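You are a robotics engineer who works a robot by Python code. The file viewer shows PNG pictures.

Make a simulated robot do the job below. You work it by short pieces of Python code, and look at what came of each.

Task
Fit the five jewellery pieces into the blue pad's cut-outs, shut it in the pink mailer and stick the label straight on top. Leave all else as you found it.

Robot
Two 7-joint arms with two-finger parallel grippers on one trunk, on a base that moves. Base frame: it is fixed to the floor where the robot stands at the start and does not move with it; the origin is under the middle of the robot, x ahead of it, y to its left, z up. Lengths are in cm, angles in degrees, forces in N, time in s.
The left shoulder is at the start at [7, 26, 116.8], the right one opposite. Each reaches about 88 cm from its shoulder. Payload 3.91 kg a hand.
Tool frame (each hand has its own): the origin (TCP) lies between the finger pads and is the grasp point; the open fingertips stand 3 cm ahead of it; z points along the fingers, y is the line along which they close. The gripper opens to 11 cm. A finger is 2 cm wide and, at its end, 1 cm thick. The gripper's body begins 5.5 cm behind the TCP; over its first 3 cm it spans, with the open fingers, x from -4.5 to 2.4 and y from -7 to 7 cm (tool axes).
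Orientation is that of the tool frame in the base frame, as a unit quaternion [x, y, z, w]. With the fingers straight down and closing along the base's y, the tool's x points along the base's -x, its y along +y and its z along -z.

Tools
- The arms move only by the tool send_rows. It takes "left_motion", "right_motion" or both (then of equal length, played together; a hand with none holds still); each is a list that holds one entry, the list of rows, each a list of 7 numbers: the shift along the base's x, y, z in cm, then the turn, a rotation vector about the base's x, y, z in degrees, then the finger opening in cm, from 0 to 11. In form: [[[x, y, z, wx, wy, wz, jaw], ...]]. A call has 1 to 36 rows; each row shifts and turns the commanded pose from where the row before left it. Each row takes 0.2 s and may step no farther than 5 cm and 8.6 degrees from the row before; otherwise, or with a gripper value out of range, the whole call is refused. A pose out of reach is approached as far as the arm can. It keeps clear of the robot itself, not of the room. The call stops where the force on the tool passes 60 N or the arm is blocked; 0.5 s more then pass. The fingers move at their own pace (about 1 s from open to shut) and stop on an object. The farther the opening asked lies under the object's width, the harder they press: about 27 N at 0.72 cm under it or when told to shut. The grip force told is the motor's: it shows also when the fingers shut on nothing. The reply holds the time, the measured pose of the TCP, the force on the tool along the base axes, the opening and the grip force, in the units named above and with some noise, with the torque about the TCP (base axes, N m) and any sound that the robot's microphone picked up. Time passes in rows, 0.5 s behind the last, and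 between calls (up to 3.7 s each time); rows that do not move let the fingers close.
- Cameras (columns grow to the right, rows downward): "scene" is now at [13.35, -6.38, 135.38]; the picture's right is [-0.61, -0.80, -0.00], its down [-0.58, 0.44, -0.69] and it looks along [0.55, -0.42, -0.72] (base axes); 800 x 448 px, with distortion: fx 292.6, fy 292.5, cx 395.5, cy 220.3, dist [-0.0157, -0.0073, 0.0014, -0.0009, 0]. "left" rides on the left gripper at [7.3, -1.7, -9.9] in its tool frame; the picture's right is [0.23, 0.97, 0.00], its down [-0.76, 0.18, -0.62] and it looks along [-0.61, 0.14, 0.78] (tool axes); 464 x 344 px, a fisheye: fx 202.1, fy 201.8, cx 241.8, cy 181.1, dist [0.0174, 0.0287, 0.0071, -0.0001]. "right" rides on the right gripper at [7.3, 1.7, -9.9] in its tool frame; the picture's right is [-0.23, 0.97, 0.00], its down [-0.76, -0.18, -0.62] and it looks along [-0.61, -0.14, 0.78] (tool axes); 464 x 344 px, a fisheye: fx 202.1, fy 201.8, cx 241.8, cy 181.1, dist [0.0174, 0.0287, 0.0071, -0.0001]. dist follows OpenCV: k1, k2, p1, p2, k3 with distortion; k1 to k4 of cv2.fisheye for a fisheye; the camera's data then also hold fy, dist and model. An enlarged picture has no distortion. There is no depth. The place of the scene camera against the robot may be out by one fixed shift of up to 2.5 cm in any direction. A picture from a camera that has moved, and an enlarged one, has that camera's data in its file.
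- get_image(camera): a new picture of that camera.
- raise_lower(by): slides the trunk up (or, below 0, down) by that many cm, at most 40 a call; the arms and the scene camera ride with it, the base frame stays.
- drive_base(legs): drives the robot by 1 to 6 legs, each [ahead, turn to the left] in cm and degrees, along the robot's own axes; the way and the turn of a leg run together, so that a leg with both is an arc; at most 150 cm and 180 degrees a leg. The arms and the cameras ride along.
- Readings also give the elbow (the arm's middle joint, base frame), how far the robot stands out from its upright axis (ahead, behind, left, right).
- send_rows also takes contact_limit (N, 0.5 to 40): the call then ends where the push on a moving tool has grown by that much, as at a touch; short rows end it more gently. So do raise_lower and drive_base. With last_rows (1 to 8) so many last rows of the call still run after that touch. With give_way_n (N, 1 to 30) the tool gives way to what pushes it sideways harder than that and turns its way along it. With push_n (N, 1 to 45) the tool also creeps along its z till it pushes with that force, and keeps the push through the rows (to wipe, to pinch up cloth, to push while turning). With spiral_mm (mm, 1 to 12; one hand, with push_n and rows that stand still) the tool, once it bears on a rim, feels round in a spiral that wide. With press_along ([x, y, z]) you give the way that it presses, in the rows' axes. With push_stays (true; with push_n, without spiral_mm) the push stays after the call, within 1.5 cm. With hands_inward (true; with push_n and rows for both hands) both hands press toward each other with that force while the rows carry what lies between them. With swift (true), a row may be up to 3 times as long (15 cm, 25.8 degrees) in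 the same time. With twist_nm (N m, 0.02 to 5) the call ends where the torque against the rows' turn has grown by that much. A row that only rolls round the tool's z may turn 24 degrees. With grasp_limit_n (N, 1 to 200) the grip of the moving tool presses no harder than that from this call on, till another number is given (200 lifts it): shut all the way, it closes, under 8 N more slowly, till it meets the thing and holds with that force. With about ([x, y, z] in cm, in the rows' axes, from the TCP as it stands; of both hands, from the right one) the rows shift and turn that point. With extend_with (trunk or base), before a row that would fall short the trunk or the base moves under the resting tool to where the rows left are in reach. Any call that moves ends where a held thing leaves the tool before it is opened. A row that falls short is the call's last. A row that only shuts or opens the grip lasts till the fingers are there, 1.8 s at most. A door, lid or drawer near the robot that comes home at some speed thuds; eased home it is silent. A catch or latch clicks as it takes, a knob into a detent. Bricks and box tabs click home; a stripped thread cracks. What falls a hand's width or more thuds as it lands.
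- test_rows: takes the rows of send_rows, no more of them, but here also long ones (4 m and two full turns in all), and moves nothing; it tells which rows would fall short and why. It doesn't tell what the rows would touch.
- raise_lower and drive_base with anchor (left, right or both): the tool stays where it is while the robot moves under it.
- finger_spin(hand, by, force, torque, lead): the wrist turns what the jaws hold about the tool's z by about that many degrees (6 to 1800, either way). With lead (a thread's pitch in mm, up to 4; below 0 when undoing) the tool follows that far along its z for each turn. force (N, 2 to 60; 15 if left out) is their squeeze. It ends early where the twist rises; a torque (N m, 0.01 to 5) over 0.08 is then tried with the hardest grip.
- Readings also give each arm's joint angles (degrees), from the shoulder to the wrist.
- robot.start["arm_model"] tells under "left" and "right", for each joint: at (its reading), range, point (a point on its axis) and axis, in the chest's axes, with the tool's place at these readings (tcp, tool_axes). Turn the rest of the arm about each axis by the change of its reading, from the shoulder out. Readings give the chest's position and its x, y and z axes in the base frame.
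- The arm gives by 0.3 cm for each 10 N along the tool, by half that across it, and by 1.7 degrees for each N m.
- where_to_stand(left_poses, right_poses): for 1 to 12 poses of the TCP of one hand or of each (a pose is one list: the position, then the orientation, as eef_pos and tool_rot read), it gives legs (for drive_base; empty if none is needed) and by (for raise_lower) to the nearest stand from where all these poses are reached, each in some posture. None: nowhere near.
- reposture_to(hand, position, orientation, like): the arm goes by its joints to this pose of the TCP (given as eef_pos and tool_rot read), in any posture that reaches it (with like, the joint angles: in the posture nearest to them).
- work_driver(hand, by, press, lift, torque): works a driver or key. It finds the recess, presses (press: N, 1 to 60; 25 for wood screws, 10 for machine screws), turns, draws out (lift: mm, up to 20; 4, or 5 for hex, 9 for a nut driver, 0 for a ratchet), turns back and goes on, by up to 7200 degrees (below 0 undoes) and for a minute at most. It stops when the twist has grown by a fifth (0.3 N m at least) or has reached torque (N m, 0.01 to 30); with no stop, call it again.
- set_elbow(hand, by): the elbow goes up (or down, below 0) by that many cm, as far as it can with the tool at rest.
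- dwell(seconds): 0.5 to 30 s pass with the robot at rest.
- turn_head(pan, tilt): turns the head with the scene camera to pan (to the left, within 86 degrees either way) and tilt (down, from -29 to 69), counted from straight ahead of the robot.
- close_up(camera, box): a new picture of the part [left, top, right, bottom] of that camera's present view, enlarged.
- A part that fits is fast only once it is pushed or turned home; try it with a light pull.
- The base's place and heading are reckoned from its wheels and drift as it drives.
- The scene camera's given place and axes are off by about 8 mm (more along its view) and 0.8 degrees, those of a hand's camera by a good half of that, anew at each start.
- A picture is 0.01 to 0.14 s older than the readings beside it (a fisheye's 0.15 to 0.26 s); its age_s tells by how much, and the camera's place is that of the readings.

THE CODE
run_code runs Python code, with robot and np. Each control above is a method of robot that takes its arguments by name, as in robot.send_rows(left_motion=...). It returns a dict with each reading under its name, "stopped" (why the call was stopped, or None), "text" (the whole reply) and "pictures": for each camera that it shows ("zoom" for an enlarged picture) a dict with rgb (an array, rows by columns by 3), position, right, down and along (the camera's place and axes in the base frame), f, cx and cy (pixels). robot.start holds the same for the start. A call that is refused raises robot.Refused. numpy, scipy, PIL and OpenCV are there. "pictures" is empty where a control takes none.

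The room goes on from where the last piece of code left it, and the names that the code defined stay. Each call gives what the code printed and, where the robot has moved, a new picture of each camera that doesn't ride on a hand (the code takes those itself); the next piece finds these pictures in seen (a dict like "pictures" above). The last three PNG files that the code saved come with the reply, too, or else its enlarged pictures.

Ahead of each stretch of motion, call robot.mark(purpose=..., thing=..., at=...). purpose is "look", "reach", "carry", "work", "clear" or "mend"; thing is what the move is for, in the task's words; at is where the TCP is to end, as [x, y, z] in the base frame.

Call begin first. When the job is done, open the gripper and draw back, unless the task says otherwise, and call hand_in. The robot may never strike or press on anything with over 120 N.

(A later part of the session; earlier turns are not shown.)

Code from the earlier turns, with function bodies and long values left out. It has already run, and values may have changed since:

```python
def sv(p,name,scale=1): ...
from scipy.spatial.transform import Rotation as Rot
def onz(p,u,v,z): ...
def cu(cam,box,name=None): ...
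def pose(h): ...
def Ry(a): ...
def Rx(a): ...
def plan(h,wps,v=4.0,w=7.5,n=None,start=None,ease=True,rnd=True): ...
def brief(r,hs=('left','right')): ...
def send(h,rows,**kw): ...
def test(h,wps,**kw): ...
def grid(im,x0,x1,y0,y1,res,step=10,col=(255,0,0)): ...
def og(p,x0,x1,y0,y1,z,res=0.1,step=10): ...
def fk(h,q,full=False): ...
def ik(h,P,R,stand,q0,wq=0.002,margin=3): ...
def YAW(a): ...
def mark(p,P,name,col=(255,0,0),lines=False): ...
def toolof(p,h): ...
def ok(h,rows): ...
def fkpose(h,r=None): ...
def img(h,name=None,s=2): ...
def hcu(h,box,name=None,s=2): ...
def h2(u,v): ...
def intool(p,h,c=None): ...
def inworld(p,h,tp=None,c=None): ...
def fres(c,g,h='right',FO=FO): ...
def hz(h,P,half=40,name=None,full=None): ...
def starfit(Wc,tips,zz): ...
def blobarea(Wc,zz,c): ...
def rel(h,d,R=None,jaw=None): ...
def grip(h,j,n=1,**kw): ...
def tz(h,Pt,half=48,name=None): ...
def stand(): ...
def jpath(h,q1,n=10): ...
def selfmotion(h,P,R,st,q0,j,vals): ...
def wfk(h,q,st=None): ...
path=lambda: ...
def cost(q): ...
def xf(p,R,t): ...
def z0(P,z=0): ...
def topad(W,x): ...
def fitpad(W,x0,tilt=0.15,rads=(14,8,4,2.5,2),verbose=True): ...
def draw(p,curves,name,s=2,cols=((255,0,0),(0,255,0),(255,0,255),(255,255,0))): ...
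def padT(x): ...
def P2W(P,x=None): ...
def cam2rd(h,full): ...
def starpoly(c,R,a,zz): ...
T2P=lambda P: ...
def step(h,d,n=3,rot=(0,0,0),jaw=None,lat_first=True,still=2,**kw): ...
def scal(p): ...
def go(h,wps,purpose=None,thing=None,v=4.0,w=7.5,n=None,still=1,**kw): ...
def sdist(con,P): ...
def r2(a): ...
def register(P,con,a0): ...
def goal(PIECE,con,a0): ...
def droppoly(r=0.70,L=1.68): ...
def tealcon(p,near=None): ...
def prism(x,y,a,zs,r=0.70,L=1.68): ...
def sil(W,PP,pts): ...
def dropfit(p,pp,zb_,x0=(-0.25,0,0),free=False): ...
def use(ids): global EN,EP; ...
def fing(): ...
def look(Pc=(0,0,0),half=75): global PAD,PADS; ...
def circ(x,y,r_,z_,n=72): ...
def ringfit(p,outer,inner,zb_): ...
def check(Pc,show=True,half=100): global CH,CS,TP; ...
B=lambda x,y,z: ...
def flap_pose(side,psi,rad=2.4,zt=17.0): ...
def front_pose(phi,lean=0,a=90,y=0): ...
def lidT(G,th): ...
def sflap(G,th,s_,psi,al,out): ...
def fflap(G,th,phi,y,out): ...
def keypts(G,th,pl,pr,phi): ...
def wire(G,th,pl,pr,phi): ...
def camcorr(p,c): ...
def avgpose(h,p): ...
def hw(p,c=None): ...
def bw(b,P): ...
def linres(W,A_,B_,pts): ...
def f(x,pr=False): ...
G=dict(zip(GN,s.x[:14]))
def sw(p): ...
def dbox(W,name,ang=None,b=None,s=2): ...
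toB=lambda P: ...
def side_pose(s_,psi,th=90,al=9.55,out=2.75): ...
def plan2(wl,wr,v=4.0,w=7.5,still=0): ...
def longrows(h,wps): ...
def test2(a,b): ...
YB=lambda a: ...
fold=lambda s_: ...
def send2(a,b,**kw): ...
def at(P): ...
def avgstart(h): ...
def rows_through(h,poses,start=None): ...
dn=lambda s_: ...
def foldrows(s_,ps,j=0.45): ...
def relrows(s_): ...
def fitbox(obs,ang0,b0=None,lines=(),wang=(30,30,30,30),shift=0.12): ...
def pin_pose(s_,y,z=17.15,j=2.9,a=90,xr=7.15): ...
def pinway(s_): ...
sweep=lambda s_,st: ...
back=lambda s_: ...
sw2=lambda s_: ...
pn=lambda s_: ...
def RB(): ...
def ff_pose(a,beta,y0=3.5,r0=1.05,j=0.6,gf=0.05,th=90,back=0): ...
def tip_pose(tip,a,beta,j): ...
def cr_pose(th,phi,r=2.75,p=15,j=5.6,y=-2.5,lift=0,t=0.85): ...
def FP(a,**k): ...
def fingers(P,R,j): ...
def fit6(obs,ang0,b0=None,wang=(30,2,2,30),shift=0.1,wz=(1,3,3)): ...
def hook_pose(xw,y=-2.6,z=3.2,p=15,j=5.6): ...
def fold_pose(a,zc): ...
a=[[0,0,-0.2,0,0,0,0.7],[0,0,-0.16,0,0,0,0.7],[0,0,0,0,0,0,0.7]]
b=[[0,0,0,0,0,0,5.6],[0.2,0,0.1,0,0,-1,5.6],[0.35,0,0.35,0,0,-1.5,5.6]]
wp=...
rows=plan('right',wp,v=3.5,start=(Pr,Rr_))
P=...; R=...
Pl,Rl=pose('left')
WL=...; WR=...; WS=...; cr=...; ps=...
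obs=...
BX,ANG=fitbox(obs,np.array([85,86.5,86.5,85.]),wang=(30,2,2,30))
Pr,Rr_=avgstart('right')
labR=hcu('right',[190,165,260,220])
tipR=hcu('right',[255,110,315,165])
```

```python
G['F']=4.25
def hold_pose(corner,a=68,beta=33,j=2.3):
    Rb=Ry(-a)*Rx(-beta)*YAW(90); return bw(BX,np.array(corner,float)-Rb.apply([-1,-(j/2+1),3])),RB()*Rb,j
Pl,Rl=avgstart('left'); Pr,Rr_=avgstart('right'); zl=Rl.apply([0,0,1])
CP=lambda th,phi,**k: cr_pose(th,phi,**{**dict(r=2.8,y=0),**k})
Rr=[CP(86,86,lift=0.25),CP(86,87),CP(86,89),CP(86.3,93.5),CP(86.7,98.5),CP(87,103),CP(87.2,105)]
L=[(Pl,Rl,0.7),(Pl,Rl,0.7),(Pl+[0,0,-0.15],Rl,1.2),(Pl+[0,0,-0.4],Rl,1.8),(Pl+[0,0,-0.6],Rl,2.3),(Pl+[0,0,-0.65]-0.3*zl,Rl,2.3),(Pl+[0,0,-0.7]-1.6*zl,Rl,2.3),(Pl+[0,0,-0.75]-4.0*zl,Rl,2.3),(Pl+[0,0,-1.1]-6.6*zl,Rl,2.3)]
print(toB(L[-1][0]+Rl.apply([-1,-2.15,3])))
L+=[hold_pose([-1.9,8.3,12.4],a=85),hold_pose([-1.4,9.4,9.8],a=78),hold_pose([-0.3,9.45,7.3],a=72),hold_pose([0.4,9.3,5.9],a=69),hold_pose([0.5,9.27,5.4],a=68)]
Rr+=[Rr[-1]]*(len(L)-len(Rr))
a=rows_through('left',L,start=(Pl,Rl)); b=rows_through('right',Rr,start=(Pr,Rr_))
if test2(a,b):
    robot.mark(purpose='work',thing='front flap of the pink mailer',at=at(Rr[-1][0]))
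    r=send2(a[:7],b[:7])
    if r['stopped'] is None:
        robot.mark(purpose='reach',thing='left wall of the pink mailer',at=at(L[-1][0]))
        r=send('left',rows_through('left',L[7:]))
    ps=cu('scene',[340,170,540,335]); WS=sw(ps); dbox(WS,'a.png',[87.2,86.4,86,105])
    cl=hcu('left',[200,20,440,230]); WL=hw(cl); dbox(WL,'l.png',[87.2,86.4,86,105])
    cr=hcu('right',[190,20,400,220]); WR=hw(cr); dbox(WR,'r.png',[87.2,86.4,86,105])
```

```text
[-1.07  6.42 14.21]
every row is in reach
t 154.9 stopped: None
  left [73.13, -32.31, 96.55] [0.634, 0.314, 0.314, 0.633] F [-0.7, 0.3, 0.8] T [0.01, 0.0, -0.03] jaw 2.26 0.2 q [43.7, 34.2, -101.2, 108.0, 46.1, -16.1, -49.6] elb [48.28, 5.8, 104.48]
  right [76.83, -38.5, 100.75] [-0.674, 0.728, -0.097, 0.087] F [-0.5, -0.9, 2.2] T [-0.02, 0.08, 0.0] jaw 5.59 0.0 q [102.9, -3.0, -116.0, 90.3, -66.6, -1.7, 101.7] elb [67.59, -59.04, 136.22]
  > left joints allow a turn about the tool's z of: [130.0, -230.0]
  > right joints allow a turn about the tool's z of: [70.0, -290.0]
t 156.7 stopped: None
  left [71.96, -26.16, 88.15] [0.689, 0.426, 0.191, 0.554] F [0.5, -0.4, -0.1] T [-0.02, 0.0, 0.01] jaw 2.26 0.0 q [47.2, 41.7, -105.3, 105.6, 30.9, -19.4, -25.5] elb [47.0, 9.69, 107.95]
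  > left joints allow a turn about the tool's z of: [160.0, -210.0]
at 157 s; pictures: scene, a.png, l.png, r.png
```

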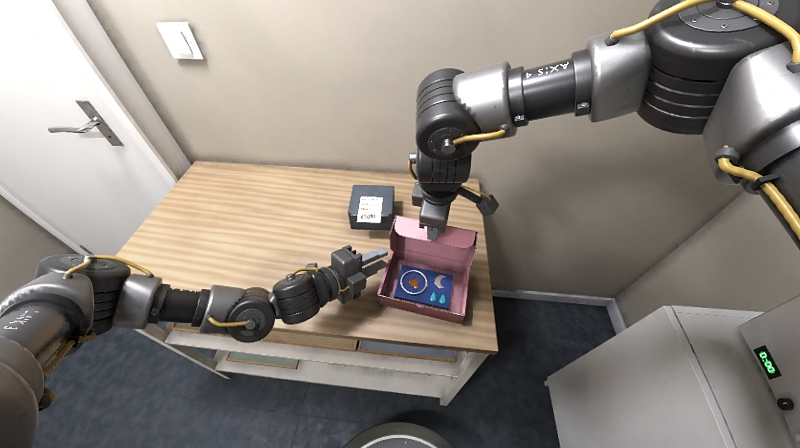

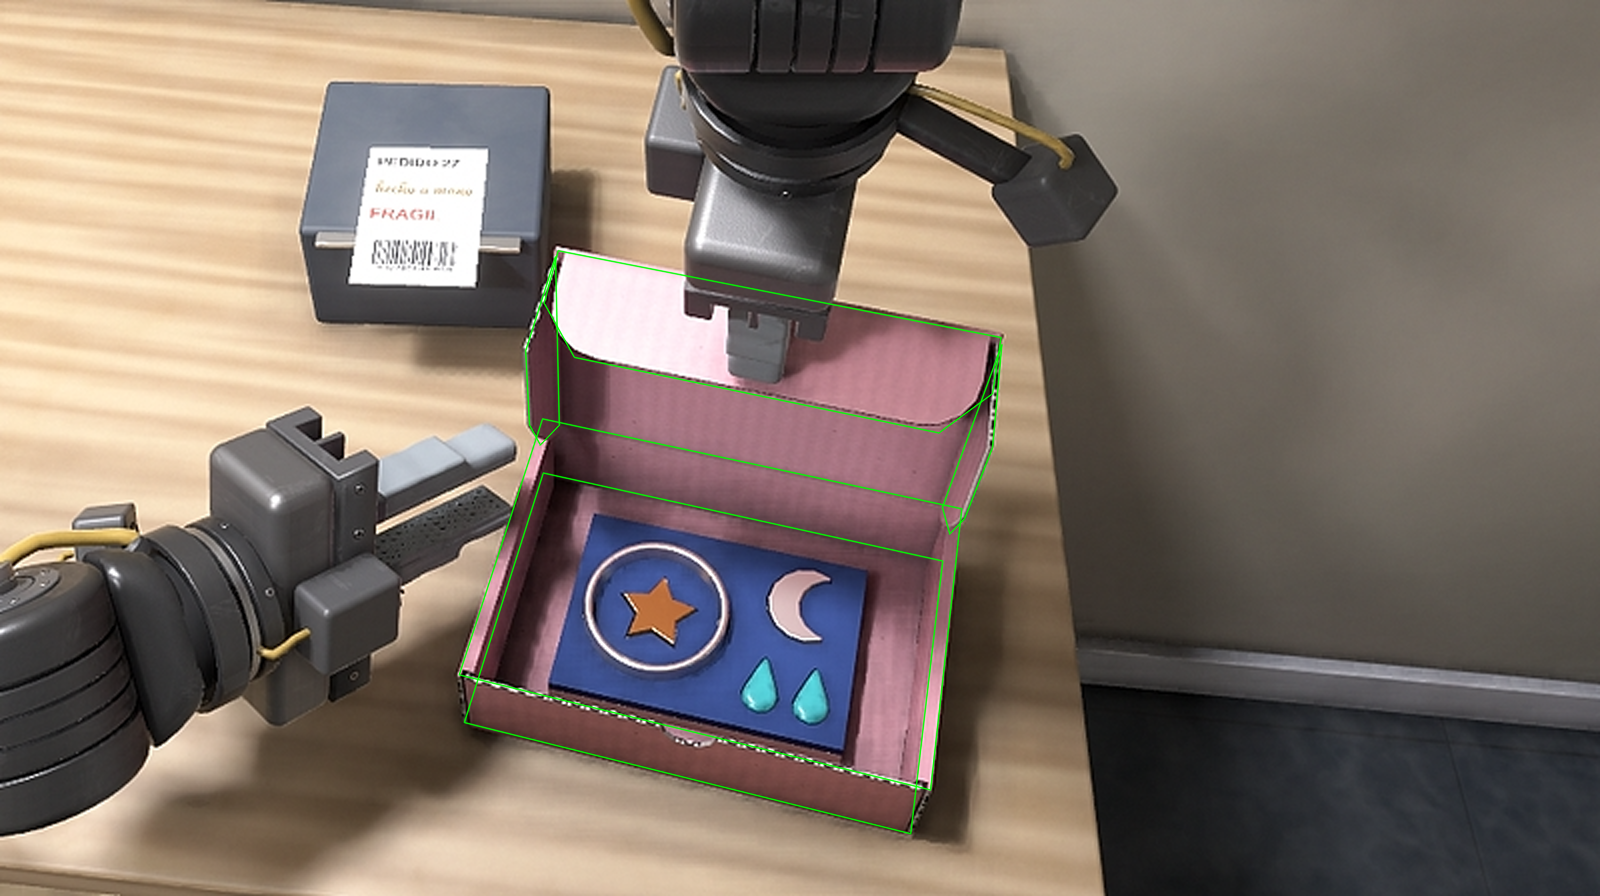

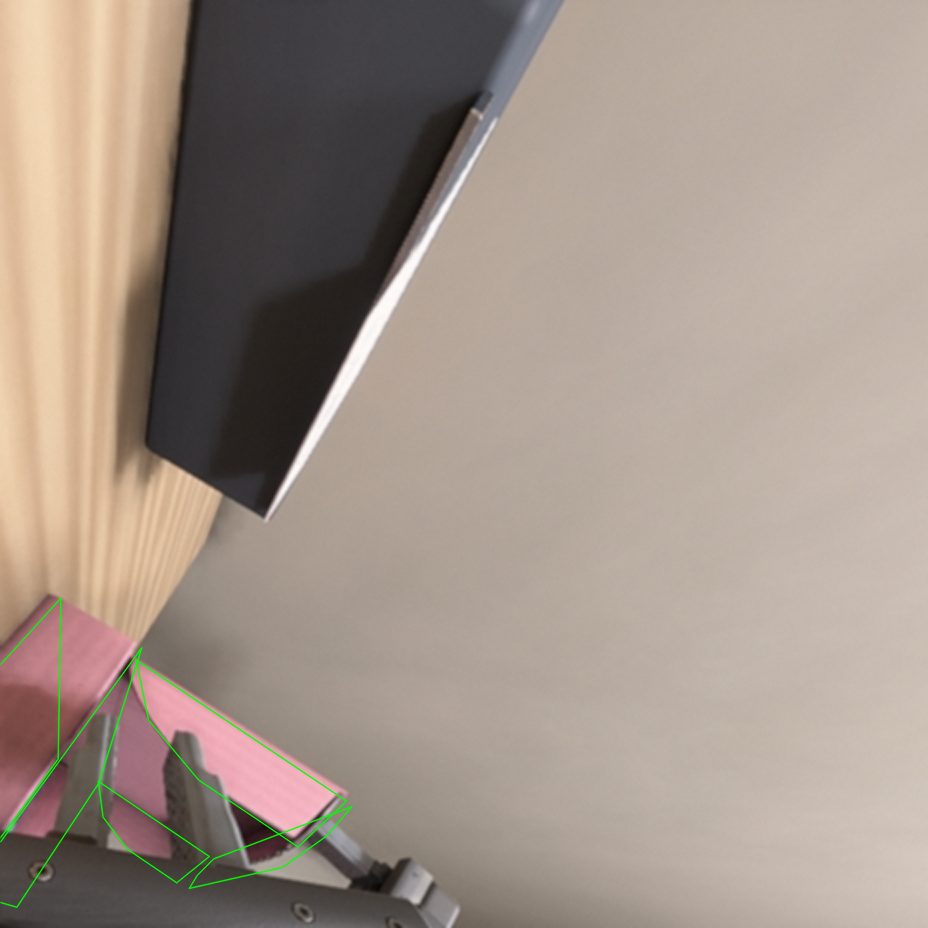

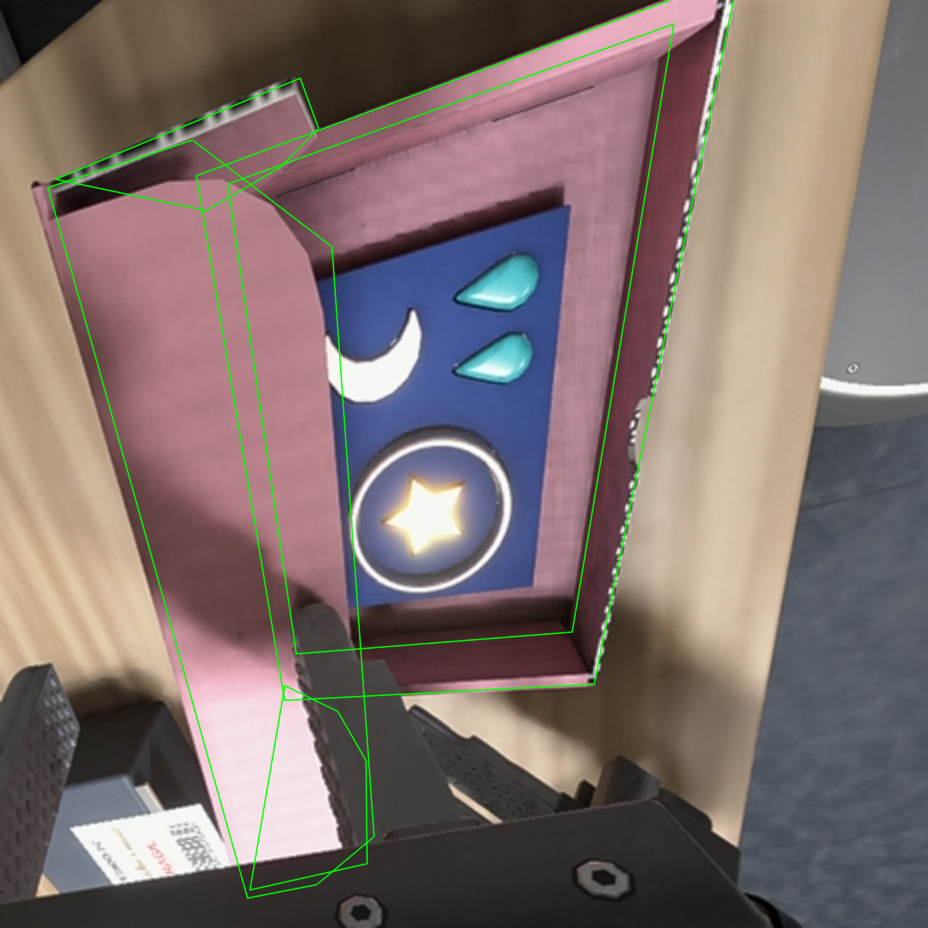

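```python
WlabL=WL
Pl,Rl=avgstart('left'); print('corner',toB(Pl+Rl.apply([-1,-2.15,3])),'upper',toB(Pl+Rl.apply([-1,2.15,3])))
z=cu('scene',[365,240,415,285]); Wz=sw(z)
fg=[Pl+Rl.apply([[1,y,-1],[1,y,3],[-1,y,3],[-1,y,-1]]) for y in (-1.13,-2.13,2.13)]
wall=[bw(BX,[[-6.6,9.66,4.66],[6.6,9.66,4.66],[6.6,9.03,4.66],[-6.6,9.03,4.66]])]
draw(Wz,[fg,wall],'a.png',2)
z=hcu('left',[190,100,330,210]); draw(hw(z),[fg,[bw(BX,c) for c in wire(G,87.2,86.4,86,105)]],'l.png',2)
```

```text
corner [0.46 9.47 5.44] upper [2.07 9.5  9.42]
at 157 s; pictures: a.png, l.png
```

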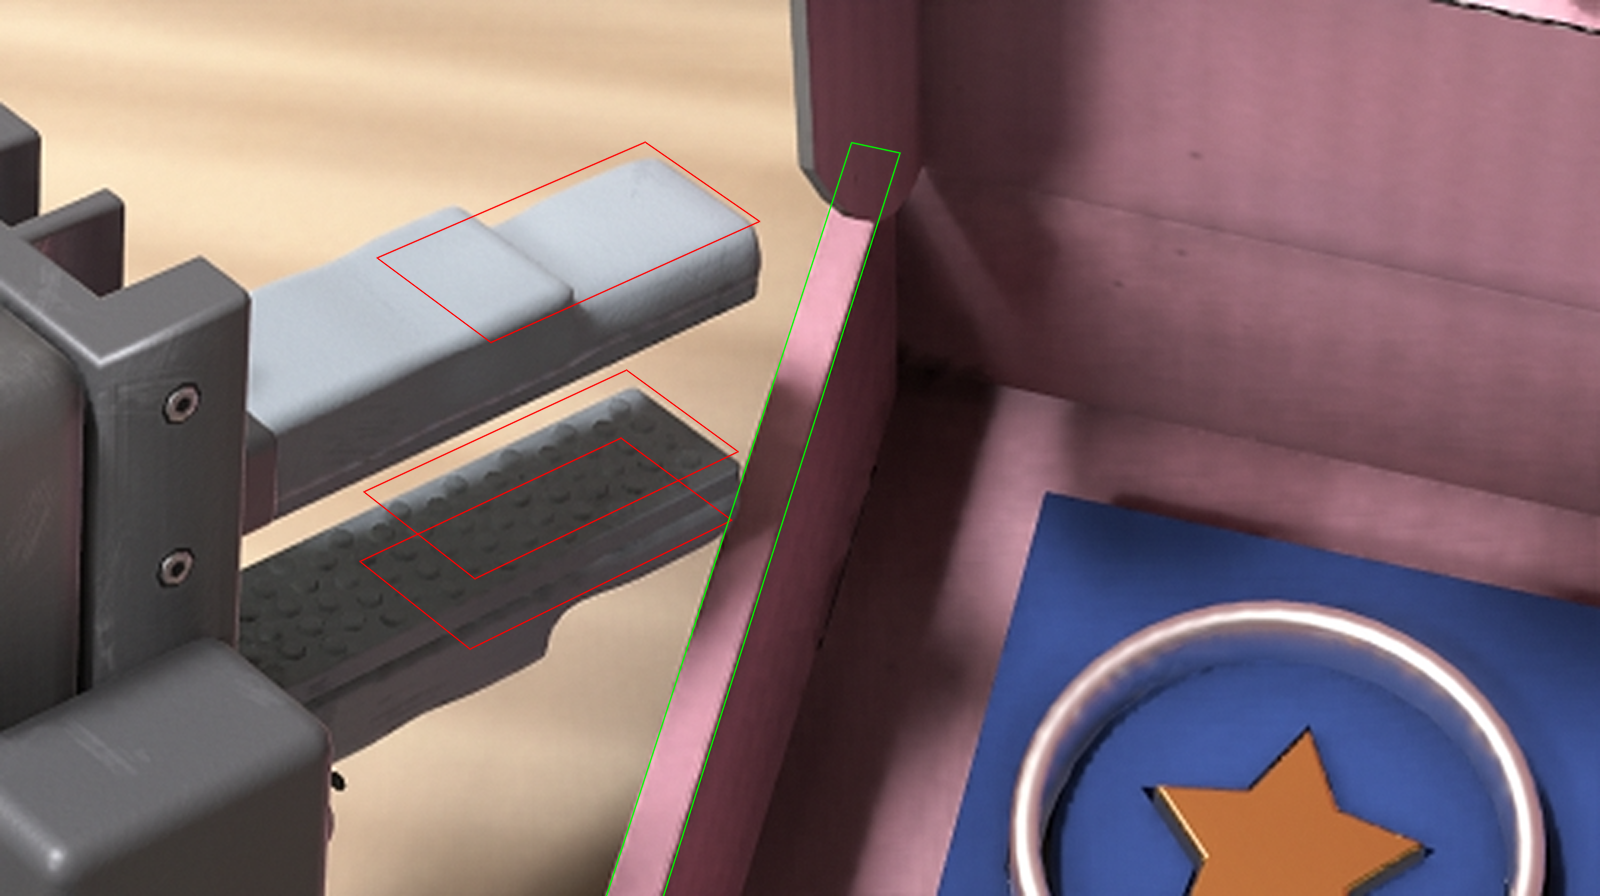

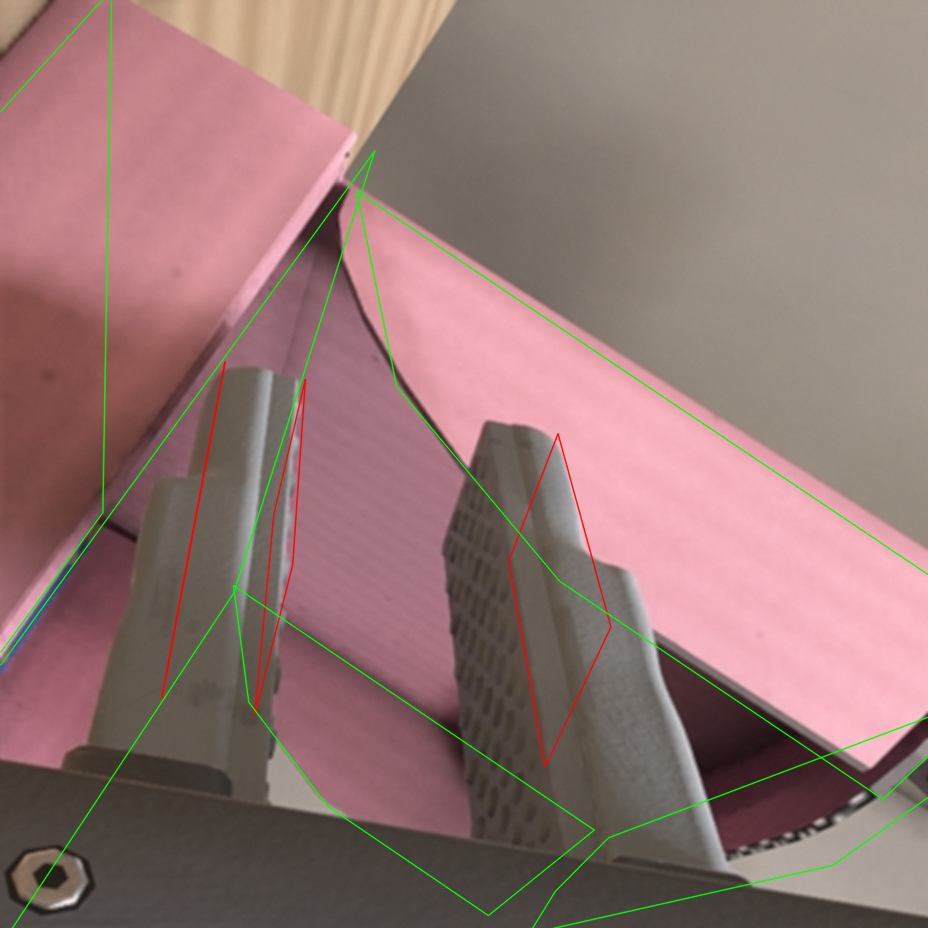

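```python
d=RB().apply([0,-0.26,0])
rows=[[d[0]*.7,d[1]*.7,-0.3,0,0,0,2.3],[d[0]*.3,d[1]*.3,-0.3,0,0,0,2.3],[0,0,-0.2,0,0,0,2.3]]+[[0,0,-0.12,0,0,0,2.3]]*6
robot.mark(purpose='work',thing='left wall of the pink mailer, to hold it still',at=at(Pl+d+[0,0,-1.1]))
r=send('left',[list(map(float,x)) for x in rows],contact_limit=10)
Pl,Rl=avgstart('left'); print('corner',toB(Pl+Rl.apply([-1,-2.15,3])),'upper',toB(Pl+Rl.apply([-1,2.15,3])))
z=cu('scene',[365,240,415,285]); Wz=sw(z)
fg=[Pl+Rl.apply([[1,y,-1],[1,y,3],[-1,y,3],[-1,y,-1]]) for y in (-1.13,-2.13,2.13)]
draw(Wz,[fg,wall],'a.png',2)
z=hcu('left',[190,100,330,210]); draw(hw(z),[fg,[bw(BX,c) for c in wire(G,87.2,86.4,86,105)]],'l.png',2)
cr=hcu('right',[190,10,400,220],'r.png'); WR=hw(cr)
```

```text
t 158.8 stopped: stopped in row 8 (left hand): the force on the tool changed by as much as was asked; the commanded pose now lies on the row's line, as far along as the tool got
  left [71.87, -26.6, 87.58] [0.687, 0.425, 0.193, 0.557] F [0.3, 0.7, 2.3] T [0.0, -0.05, 0.03] jaw 2.2 0.1 q [46.1, 40.9, -104.9, 104.4, 31.8, -18.5, -26.2] elb [46.87, 9.3, 107.1]
  > left joints allow a turn about the tool's z of: [160.0, -210.0]
  > stopped in row 8 (left hand): the force on the tool changed by as much as was asked; the commanded pose now lies on the row's line, as far along as the tool got
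corner [0.48 9.09 4.94] upper [2.06 9.13 8.94]
at 159 s; pictures: scene, a.png, l.png, r.png
```

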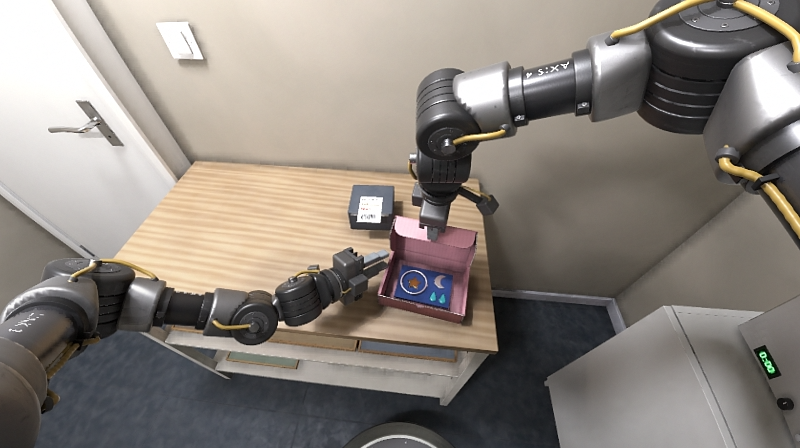

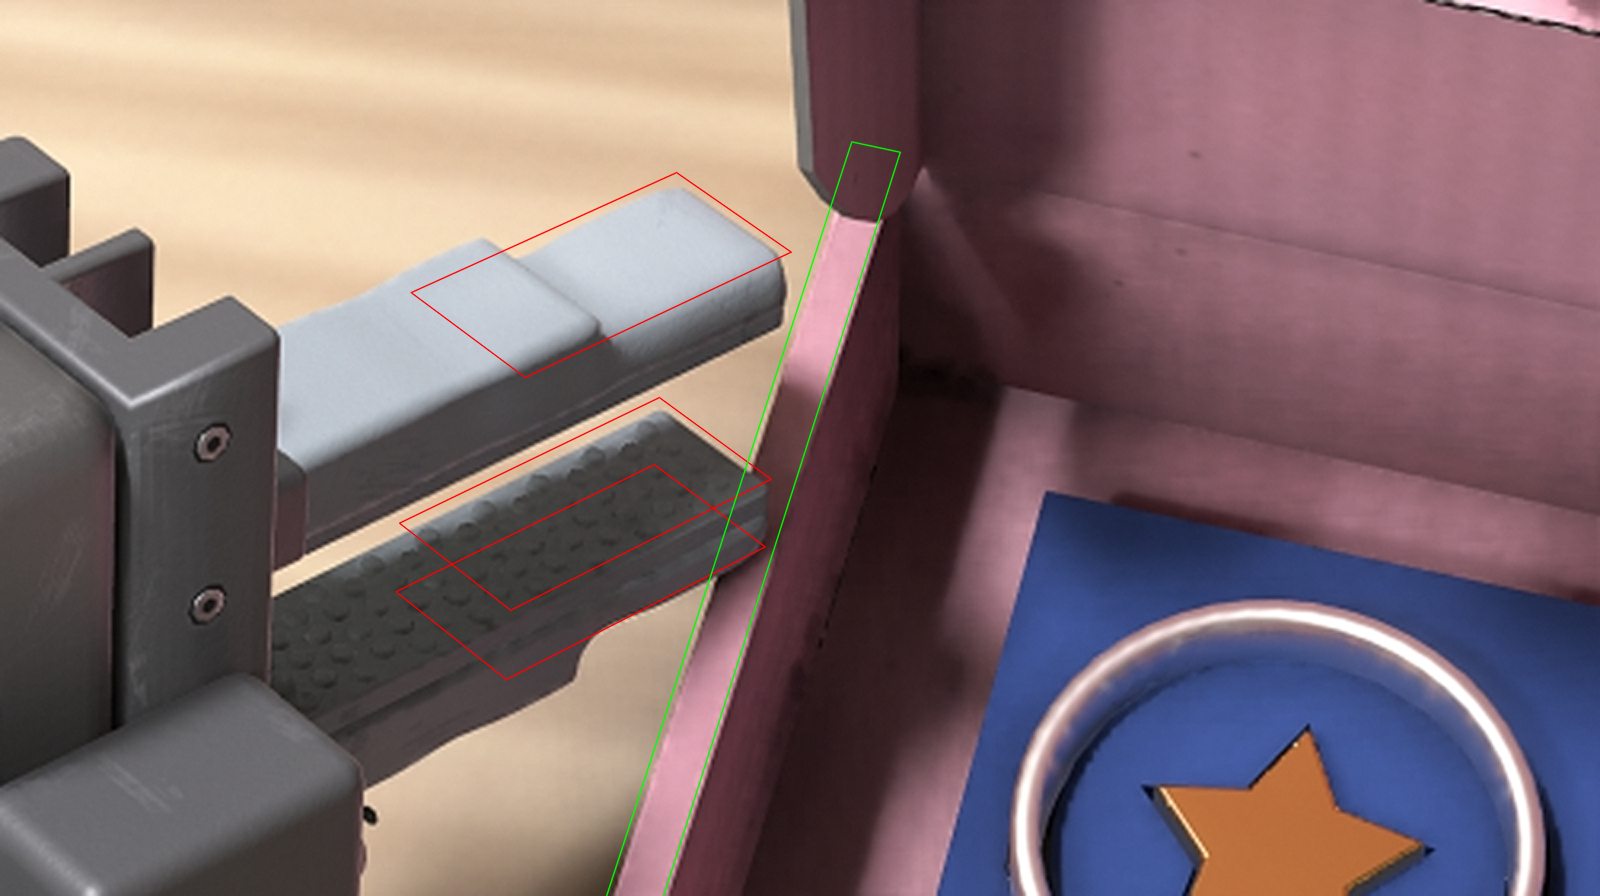

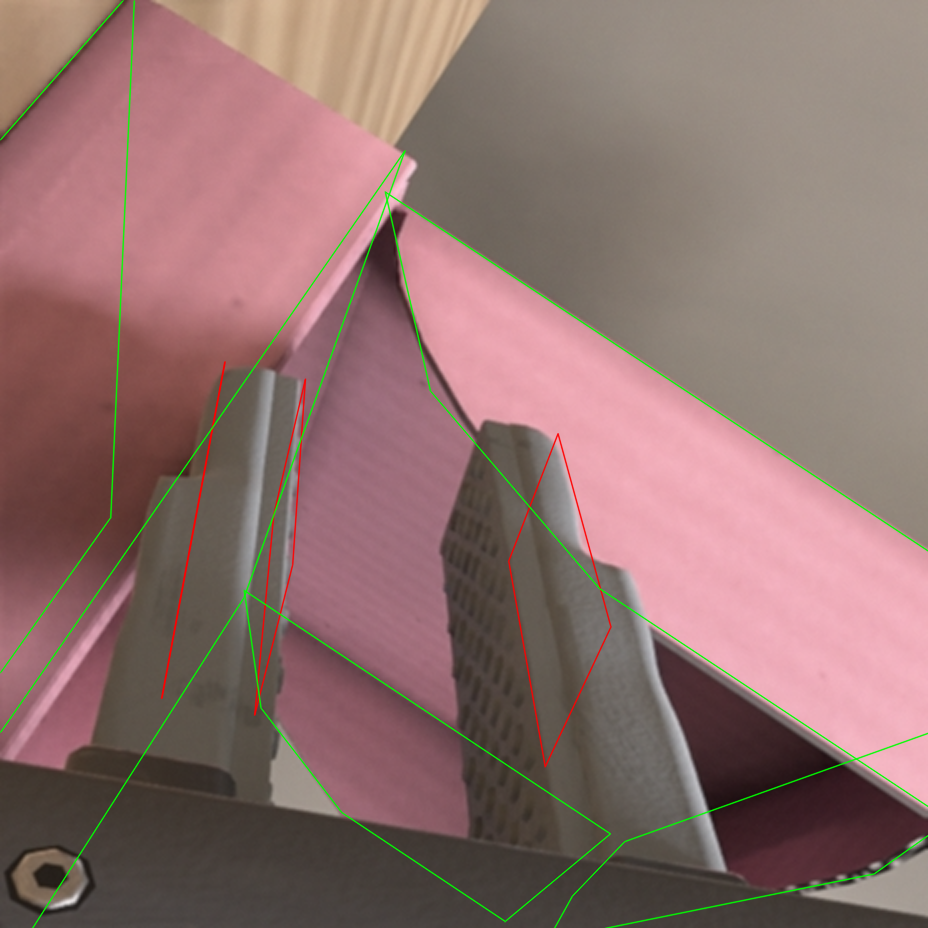

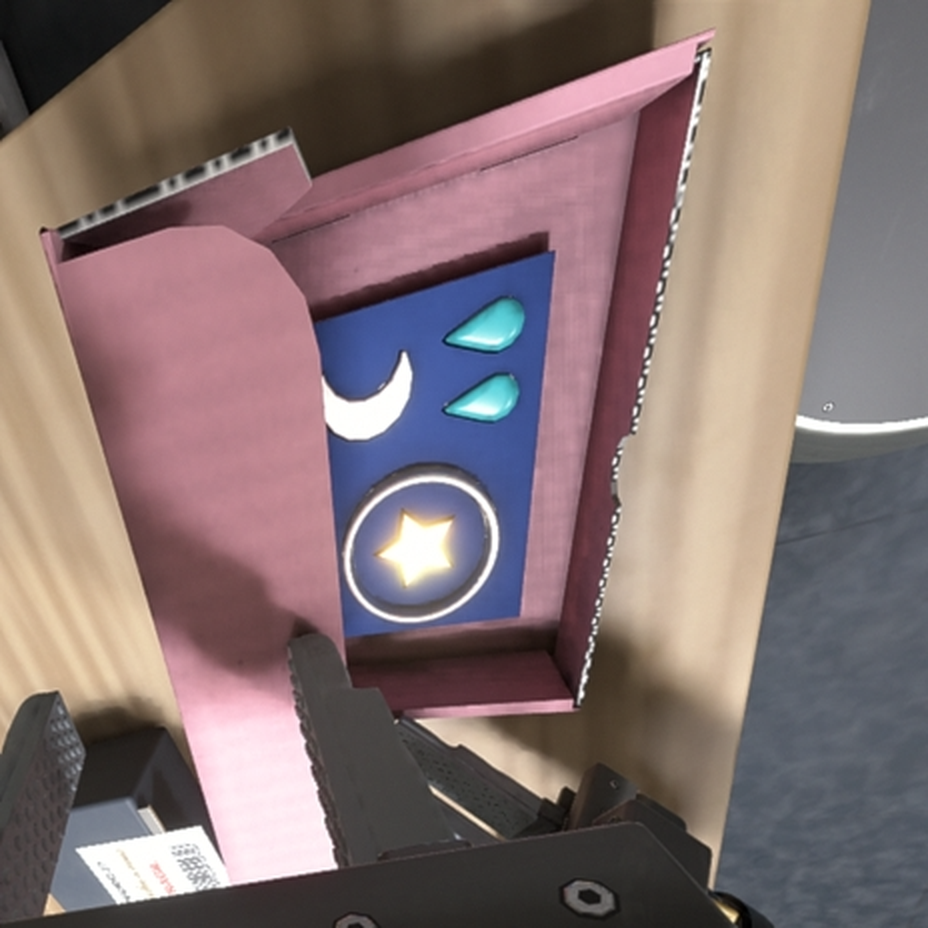

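```python
d=RB().apply([0,0.13,0])
rows=[[d[0]/2,d[1]/2,0,0,0,0,2.3]]*2+[[0,0,0,0,0,0,2.3]]
r=send('left',[list(map(float,x)) for x in rows],push_n=12,press_along=[0,0,-1],push_stays=True)
Pl,Rl=avgstart('left'); print('corner',toB(Pl+Rl.apply([-1,-2.15,3])),'upper',toB(Pl+Rl.apply([-1,2.15,3])))
z=cu('scene',[365,240,415,285]); Wz=sw(z)
fg=[Pl+Rl.apply([[1,y,-1],[1,y,3],[-1,y,3],[-1,y,-1]]) for y in (-1.13,-2.13,2.13)]
draw(Wz,[fg,wall],'a.png',2)
cr=hcu('right',[190,10,400,220],'r.png'); WR=hw(cr)
ps=cu('scene',[340,170,540,335]); WS=sw(ps); sv(ps,'s.png',2)
```

```text
t 159.9 stopped: None
  left [72.0, -26.4, 87.44] [0.685, 0.427, 0.192, 0.559] F [0.2, 0.2, 9.6] T [-0.21, -0.13, 0.01] jaw 2.08 0.0 q [45.9, 40.9, -104.7, 103.9, 31.7, -18.1, -25.8] elb [47.04, 9.12, 107.04]
  > left_still pressing with: 12
  > left joints allow a turn about the tool's z of: [160.0, -210.0]
corner [0.52 9.22 4.85] upper [2.11 9.27 8.85]
at 160 s; pictures: scene, a.png, r.png, s.png
```

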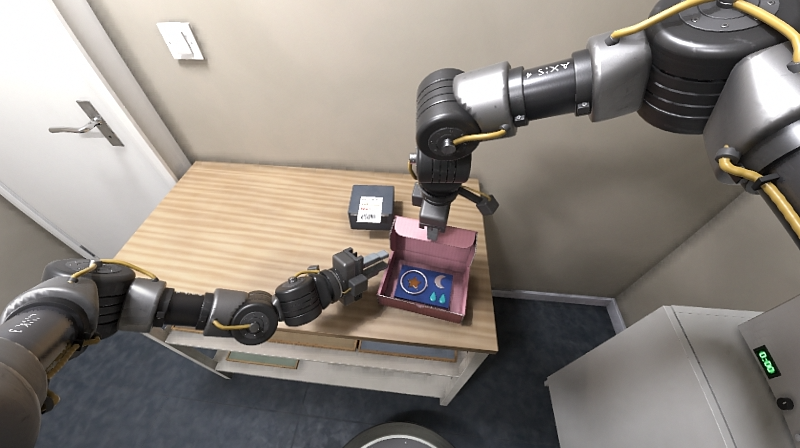

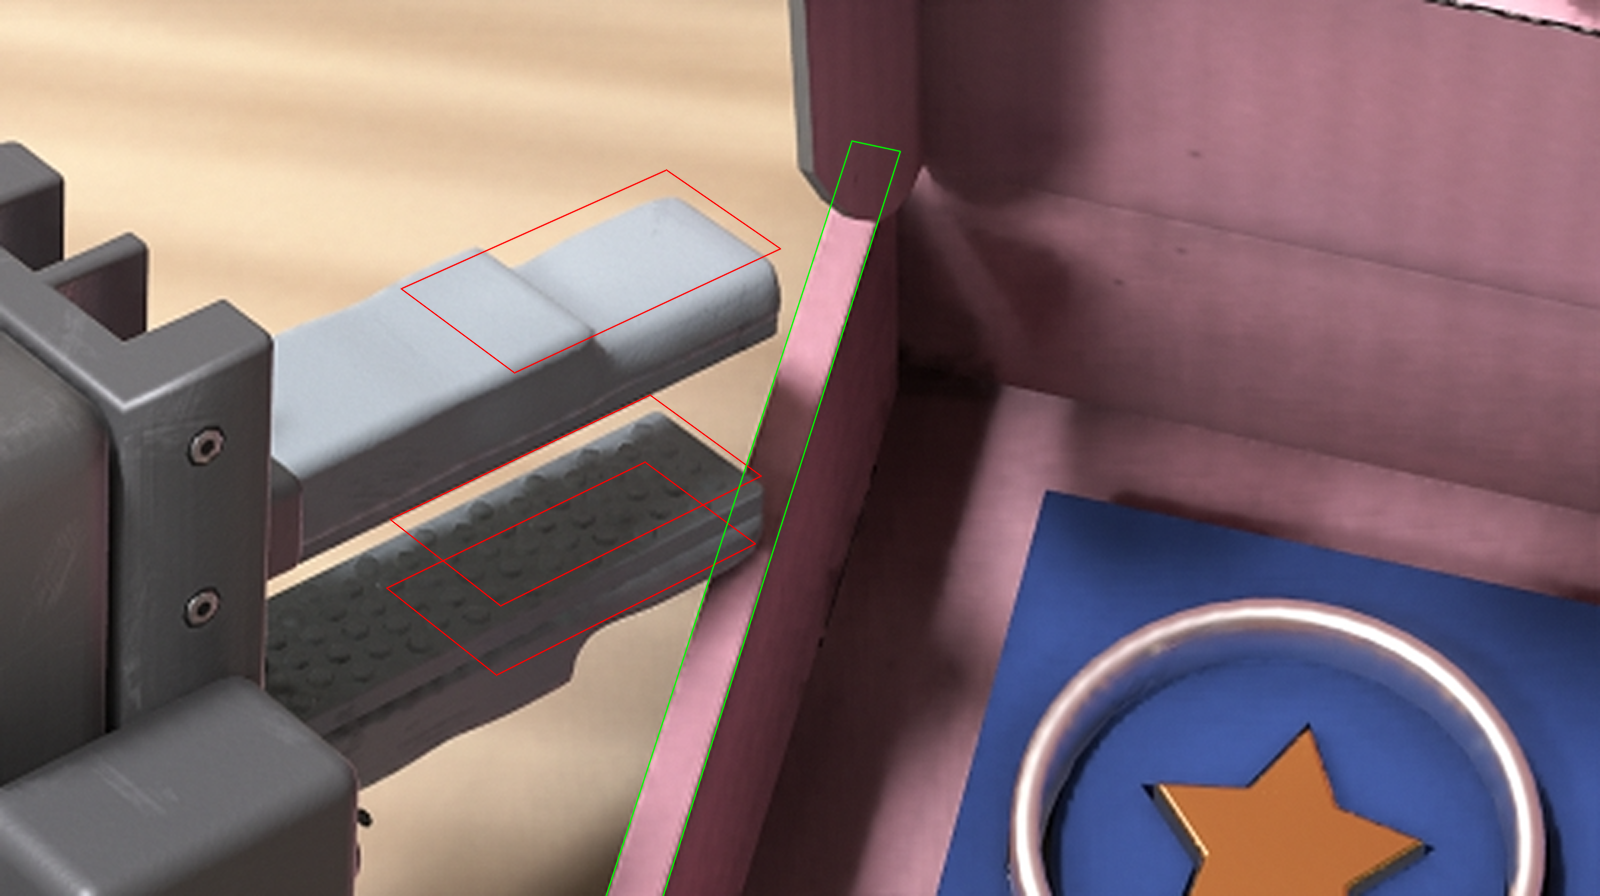

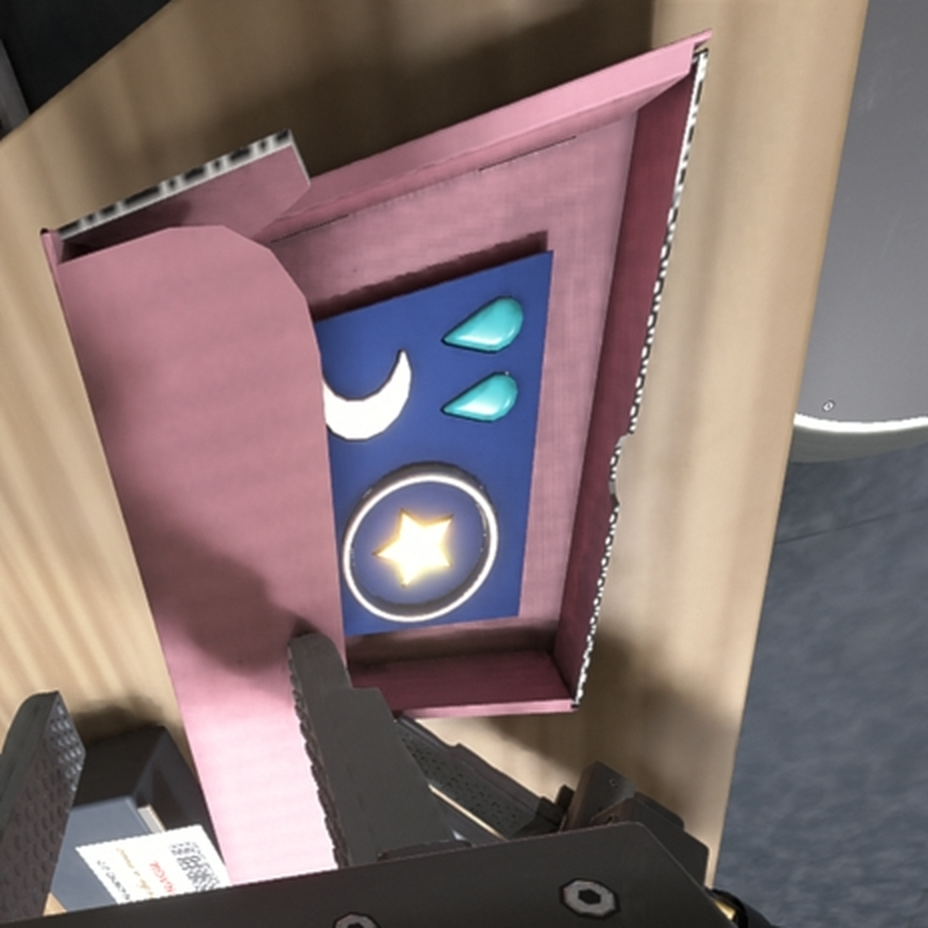

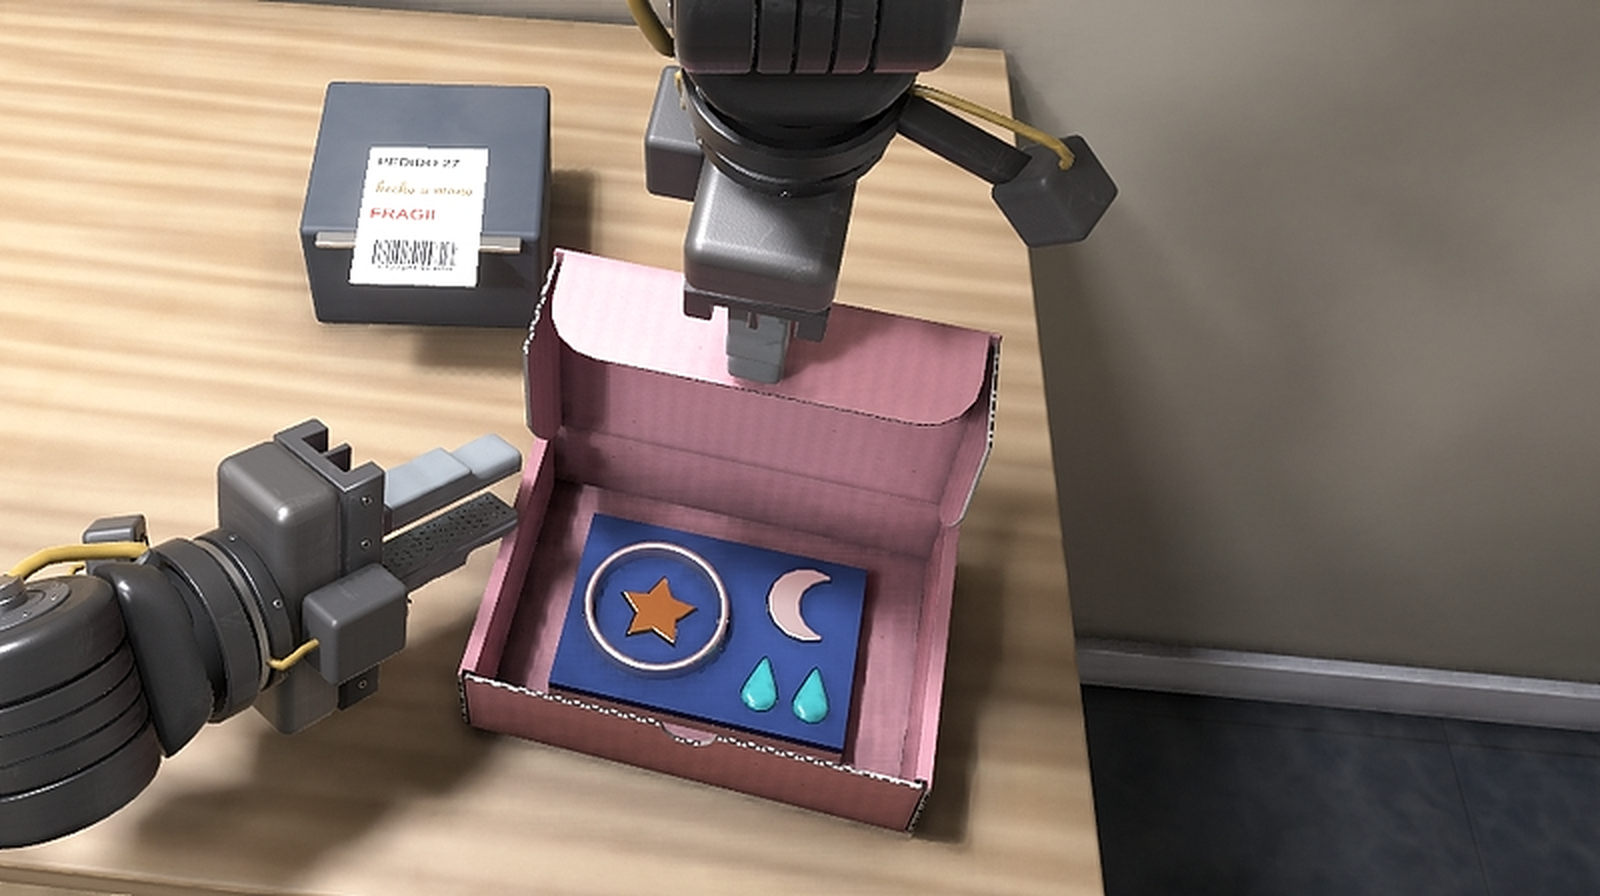

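```python
obs=[(WR,{'FRt':(712,30),'FLt':(578,712),'tipR':(289,130),'rootR':(55,230),('ffL','ffR'):[(322,370),(342,620)],('lidL','lidR'):[(70,330),(152,620)]}),
(WS,{'FLt':(457,670),'FLb':(463,723),'FRt':(935,786),'FRb':(913,834),'tipL':(524,346),'kneeL':(526,426),('ffL','ffR'):[(640,369),(880,417)],('lidL','lidR'):[(620,260),(860,306),(980,330)]})]
BX,ANG=fitbox(obs,np.array([87,86.5,86.5,104.]),wang=(30,5,5,30))
kn=sflap(G,ANG[0],1,ANG[1],G['Ak'],3.8); print('knee',kn,toB(onz(Wz,*h2(798,165),80+kn[2])))
up=toB(Pl+Rl.apply([-1,1.04,3])); print('upper pad corner',up,toB(onz(Wz,*h2(777,330),80+up[2]-0.05)))
lo=toB(Pl+Rl.apply([-1,-1.04,3])); print('lower pad corner',lo,toB(onz(Wz,*h2(763,486),80+lo[2]-0.05)))
print('wall inner',toB(onz(Wz,*h2(758,580),84.62)),toB(onz(Wz,*h2(873,225),84.62)))
Pr,Rr_=avgstart('right'); E=toB(Pr+Rr_.apply([0,2.8,3])); cre=fflap(G,ANG[0],0,0,0); print(E,cre,np.linalg.norm((E-cre)[[0,2]]),np.hypot(E[0]-6.52,E[2]-4.62))
```

```text
{'FRt': [0.8, 0.1], 'FLt': [-0.4, -0.8], 'tipR': [-1.7, 0.2], 'rootR': [-1.0, 0.2]}
('ffL', 'ffR') [-0.01  0.23]
('lidL', 'lidR') [0.91 1.9 ]
{'FLt': [1.2, 1.6], 'FLb': [0.7, -1.0], 'FRt': [-2.1, 0.8], 'FRb': [-1.0, -1.2], 'tipL': [-0.2, 0.6], 'kneeL': [0.6, -2.0]}
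('ffL', 'ffR') [-0.22  0.47]
('lidL', 'lidR') [0.02 0.4  0.09]
box [ 71.6  -38.17  -4.15] ang [ 87.42  84.88  85.46 106.23] cam [-0.01 -0.03 -0.04  0.01  0.03 -0.07]
knee [ 2.48  9.16 10.23] [ 2.36  9.09 10.23]
upper pad corner [1.71 9.25 7.82] [1.69 9.2  7.77]
lower pad corner [0.94 9.23 5.89] [0.76 9.15 5.84]
wall inner [0.21 9.09 4.62] [5.47 9.06 4.62]
[ 3.19  0.04 17.06] [ 5.93  0.   17.65] 2.8056208540345855 12.878852338893244
at 160 s; pictures: none, as the robot has not moved
```

```python
ths=np.linspace(87.4,60,13)[1:]
Rr=[CP(t,105) for t in ths]
rows=rows_through('right',Rr,start=(Pr,Rr_))
full=rows+rows_through('right',[CP(t,105) for t in (50,40,30,20,14)],start=Rr[-1][:2])
if ok('right',full):
    robot.mark(purpose='work',thing='lid of the pink mailer',at=at(CP(26,105)[0]))
    r=send('right',rows,contact_limit=2.4); brief(r,('left',))
    ps=cu('scene',[340,170,540,335]); WS=sw(ps); dbox(WS,'a.png',[60,85.5,85.5,105])
    cr=hcu('right',[150,10,380,220]); WR=hw(cr); dbox(WR,'r.png',[60,85.5,85.5,105])
    z=cu('scene',[365,240,415,285]); sv(z,'l.png',1)
```

```text
t 162.7 stopped: None
  right [71.52, -38.12, 97.58] [-0.674, 0.728, -0.097, 0.087] F [-0.7, 0.1, 2.5] T [0.0, 0.06, 0.03] jaw 5.56 0.0 q [99.6, -4.5, -115.6, 98.8, -68.3, -8.2, 111.2] elb [67.94, -58.15, 133.77]
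  > left_still pressing with: 12
  > right joints allow a turn about the tool's z of: [60.0, -290.0]
t 162.7 stopped: None
  left [71.99, -26.4, 87.4] [0.684, 0.425, 0.193, 0.561] F [-1.4, -0.4, 12.4] T [-0.24, -0.1, -0.01] jaw 2.03 0.0 q [45.7, 40.9, -104.7, 103.7, 31.9, -17.7, -25.8] elb [47.1, 9.29, 107.19]
  > left_still pressing with: 12
  > right joints allow a turn about the tool's z of: [60.0, -290.0]
at 163 s; pictures: scene, a.png, r.png, l.png
```

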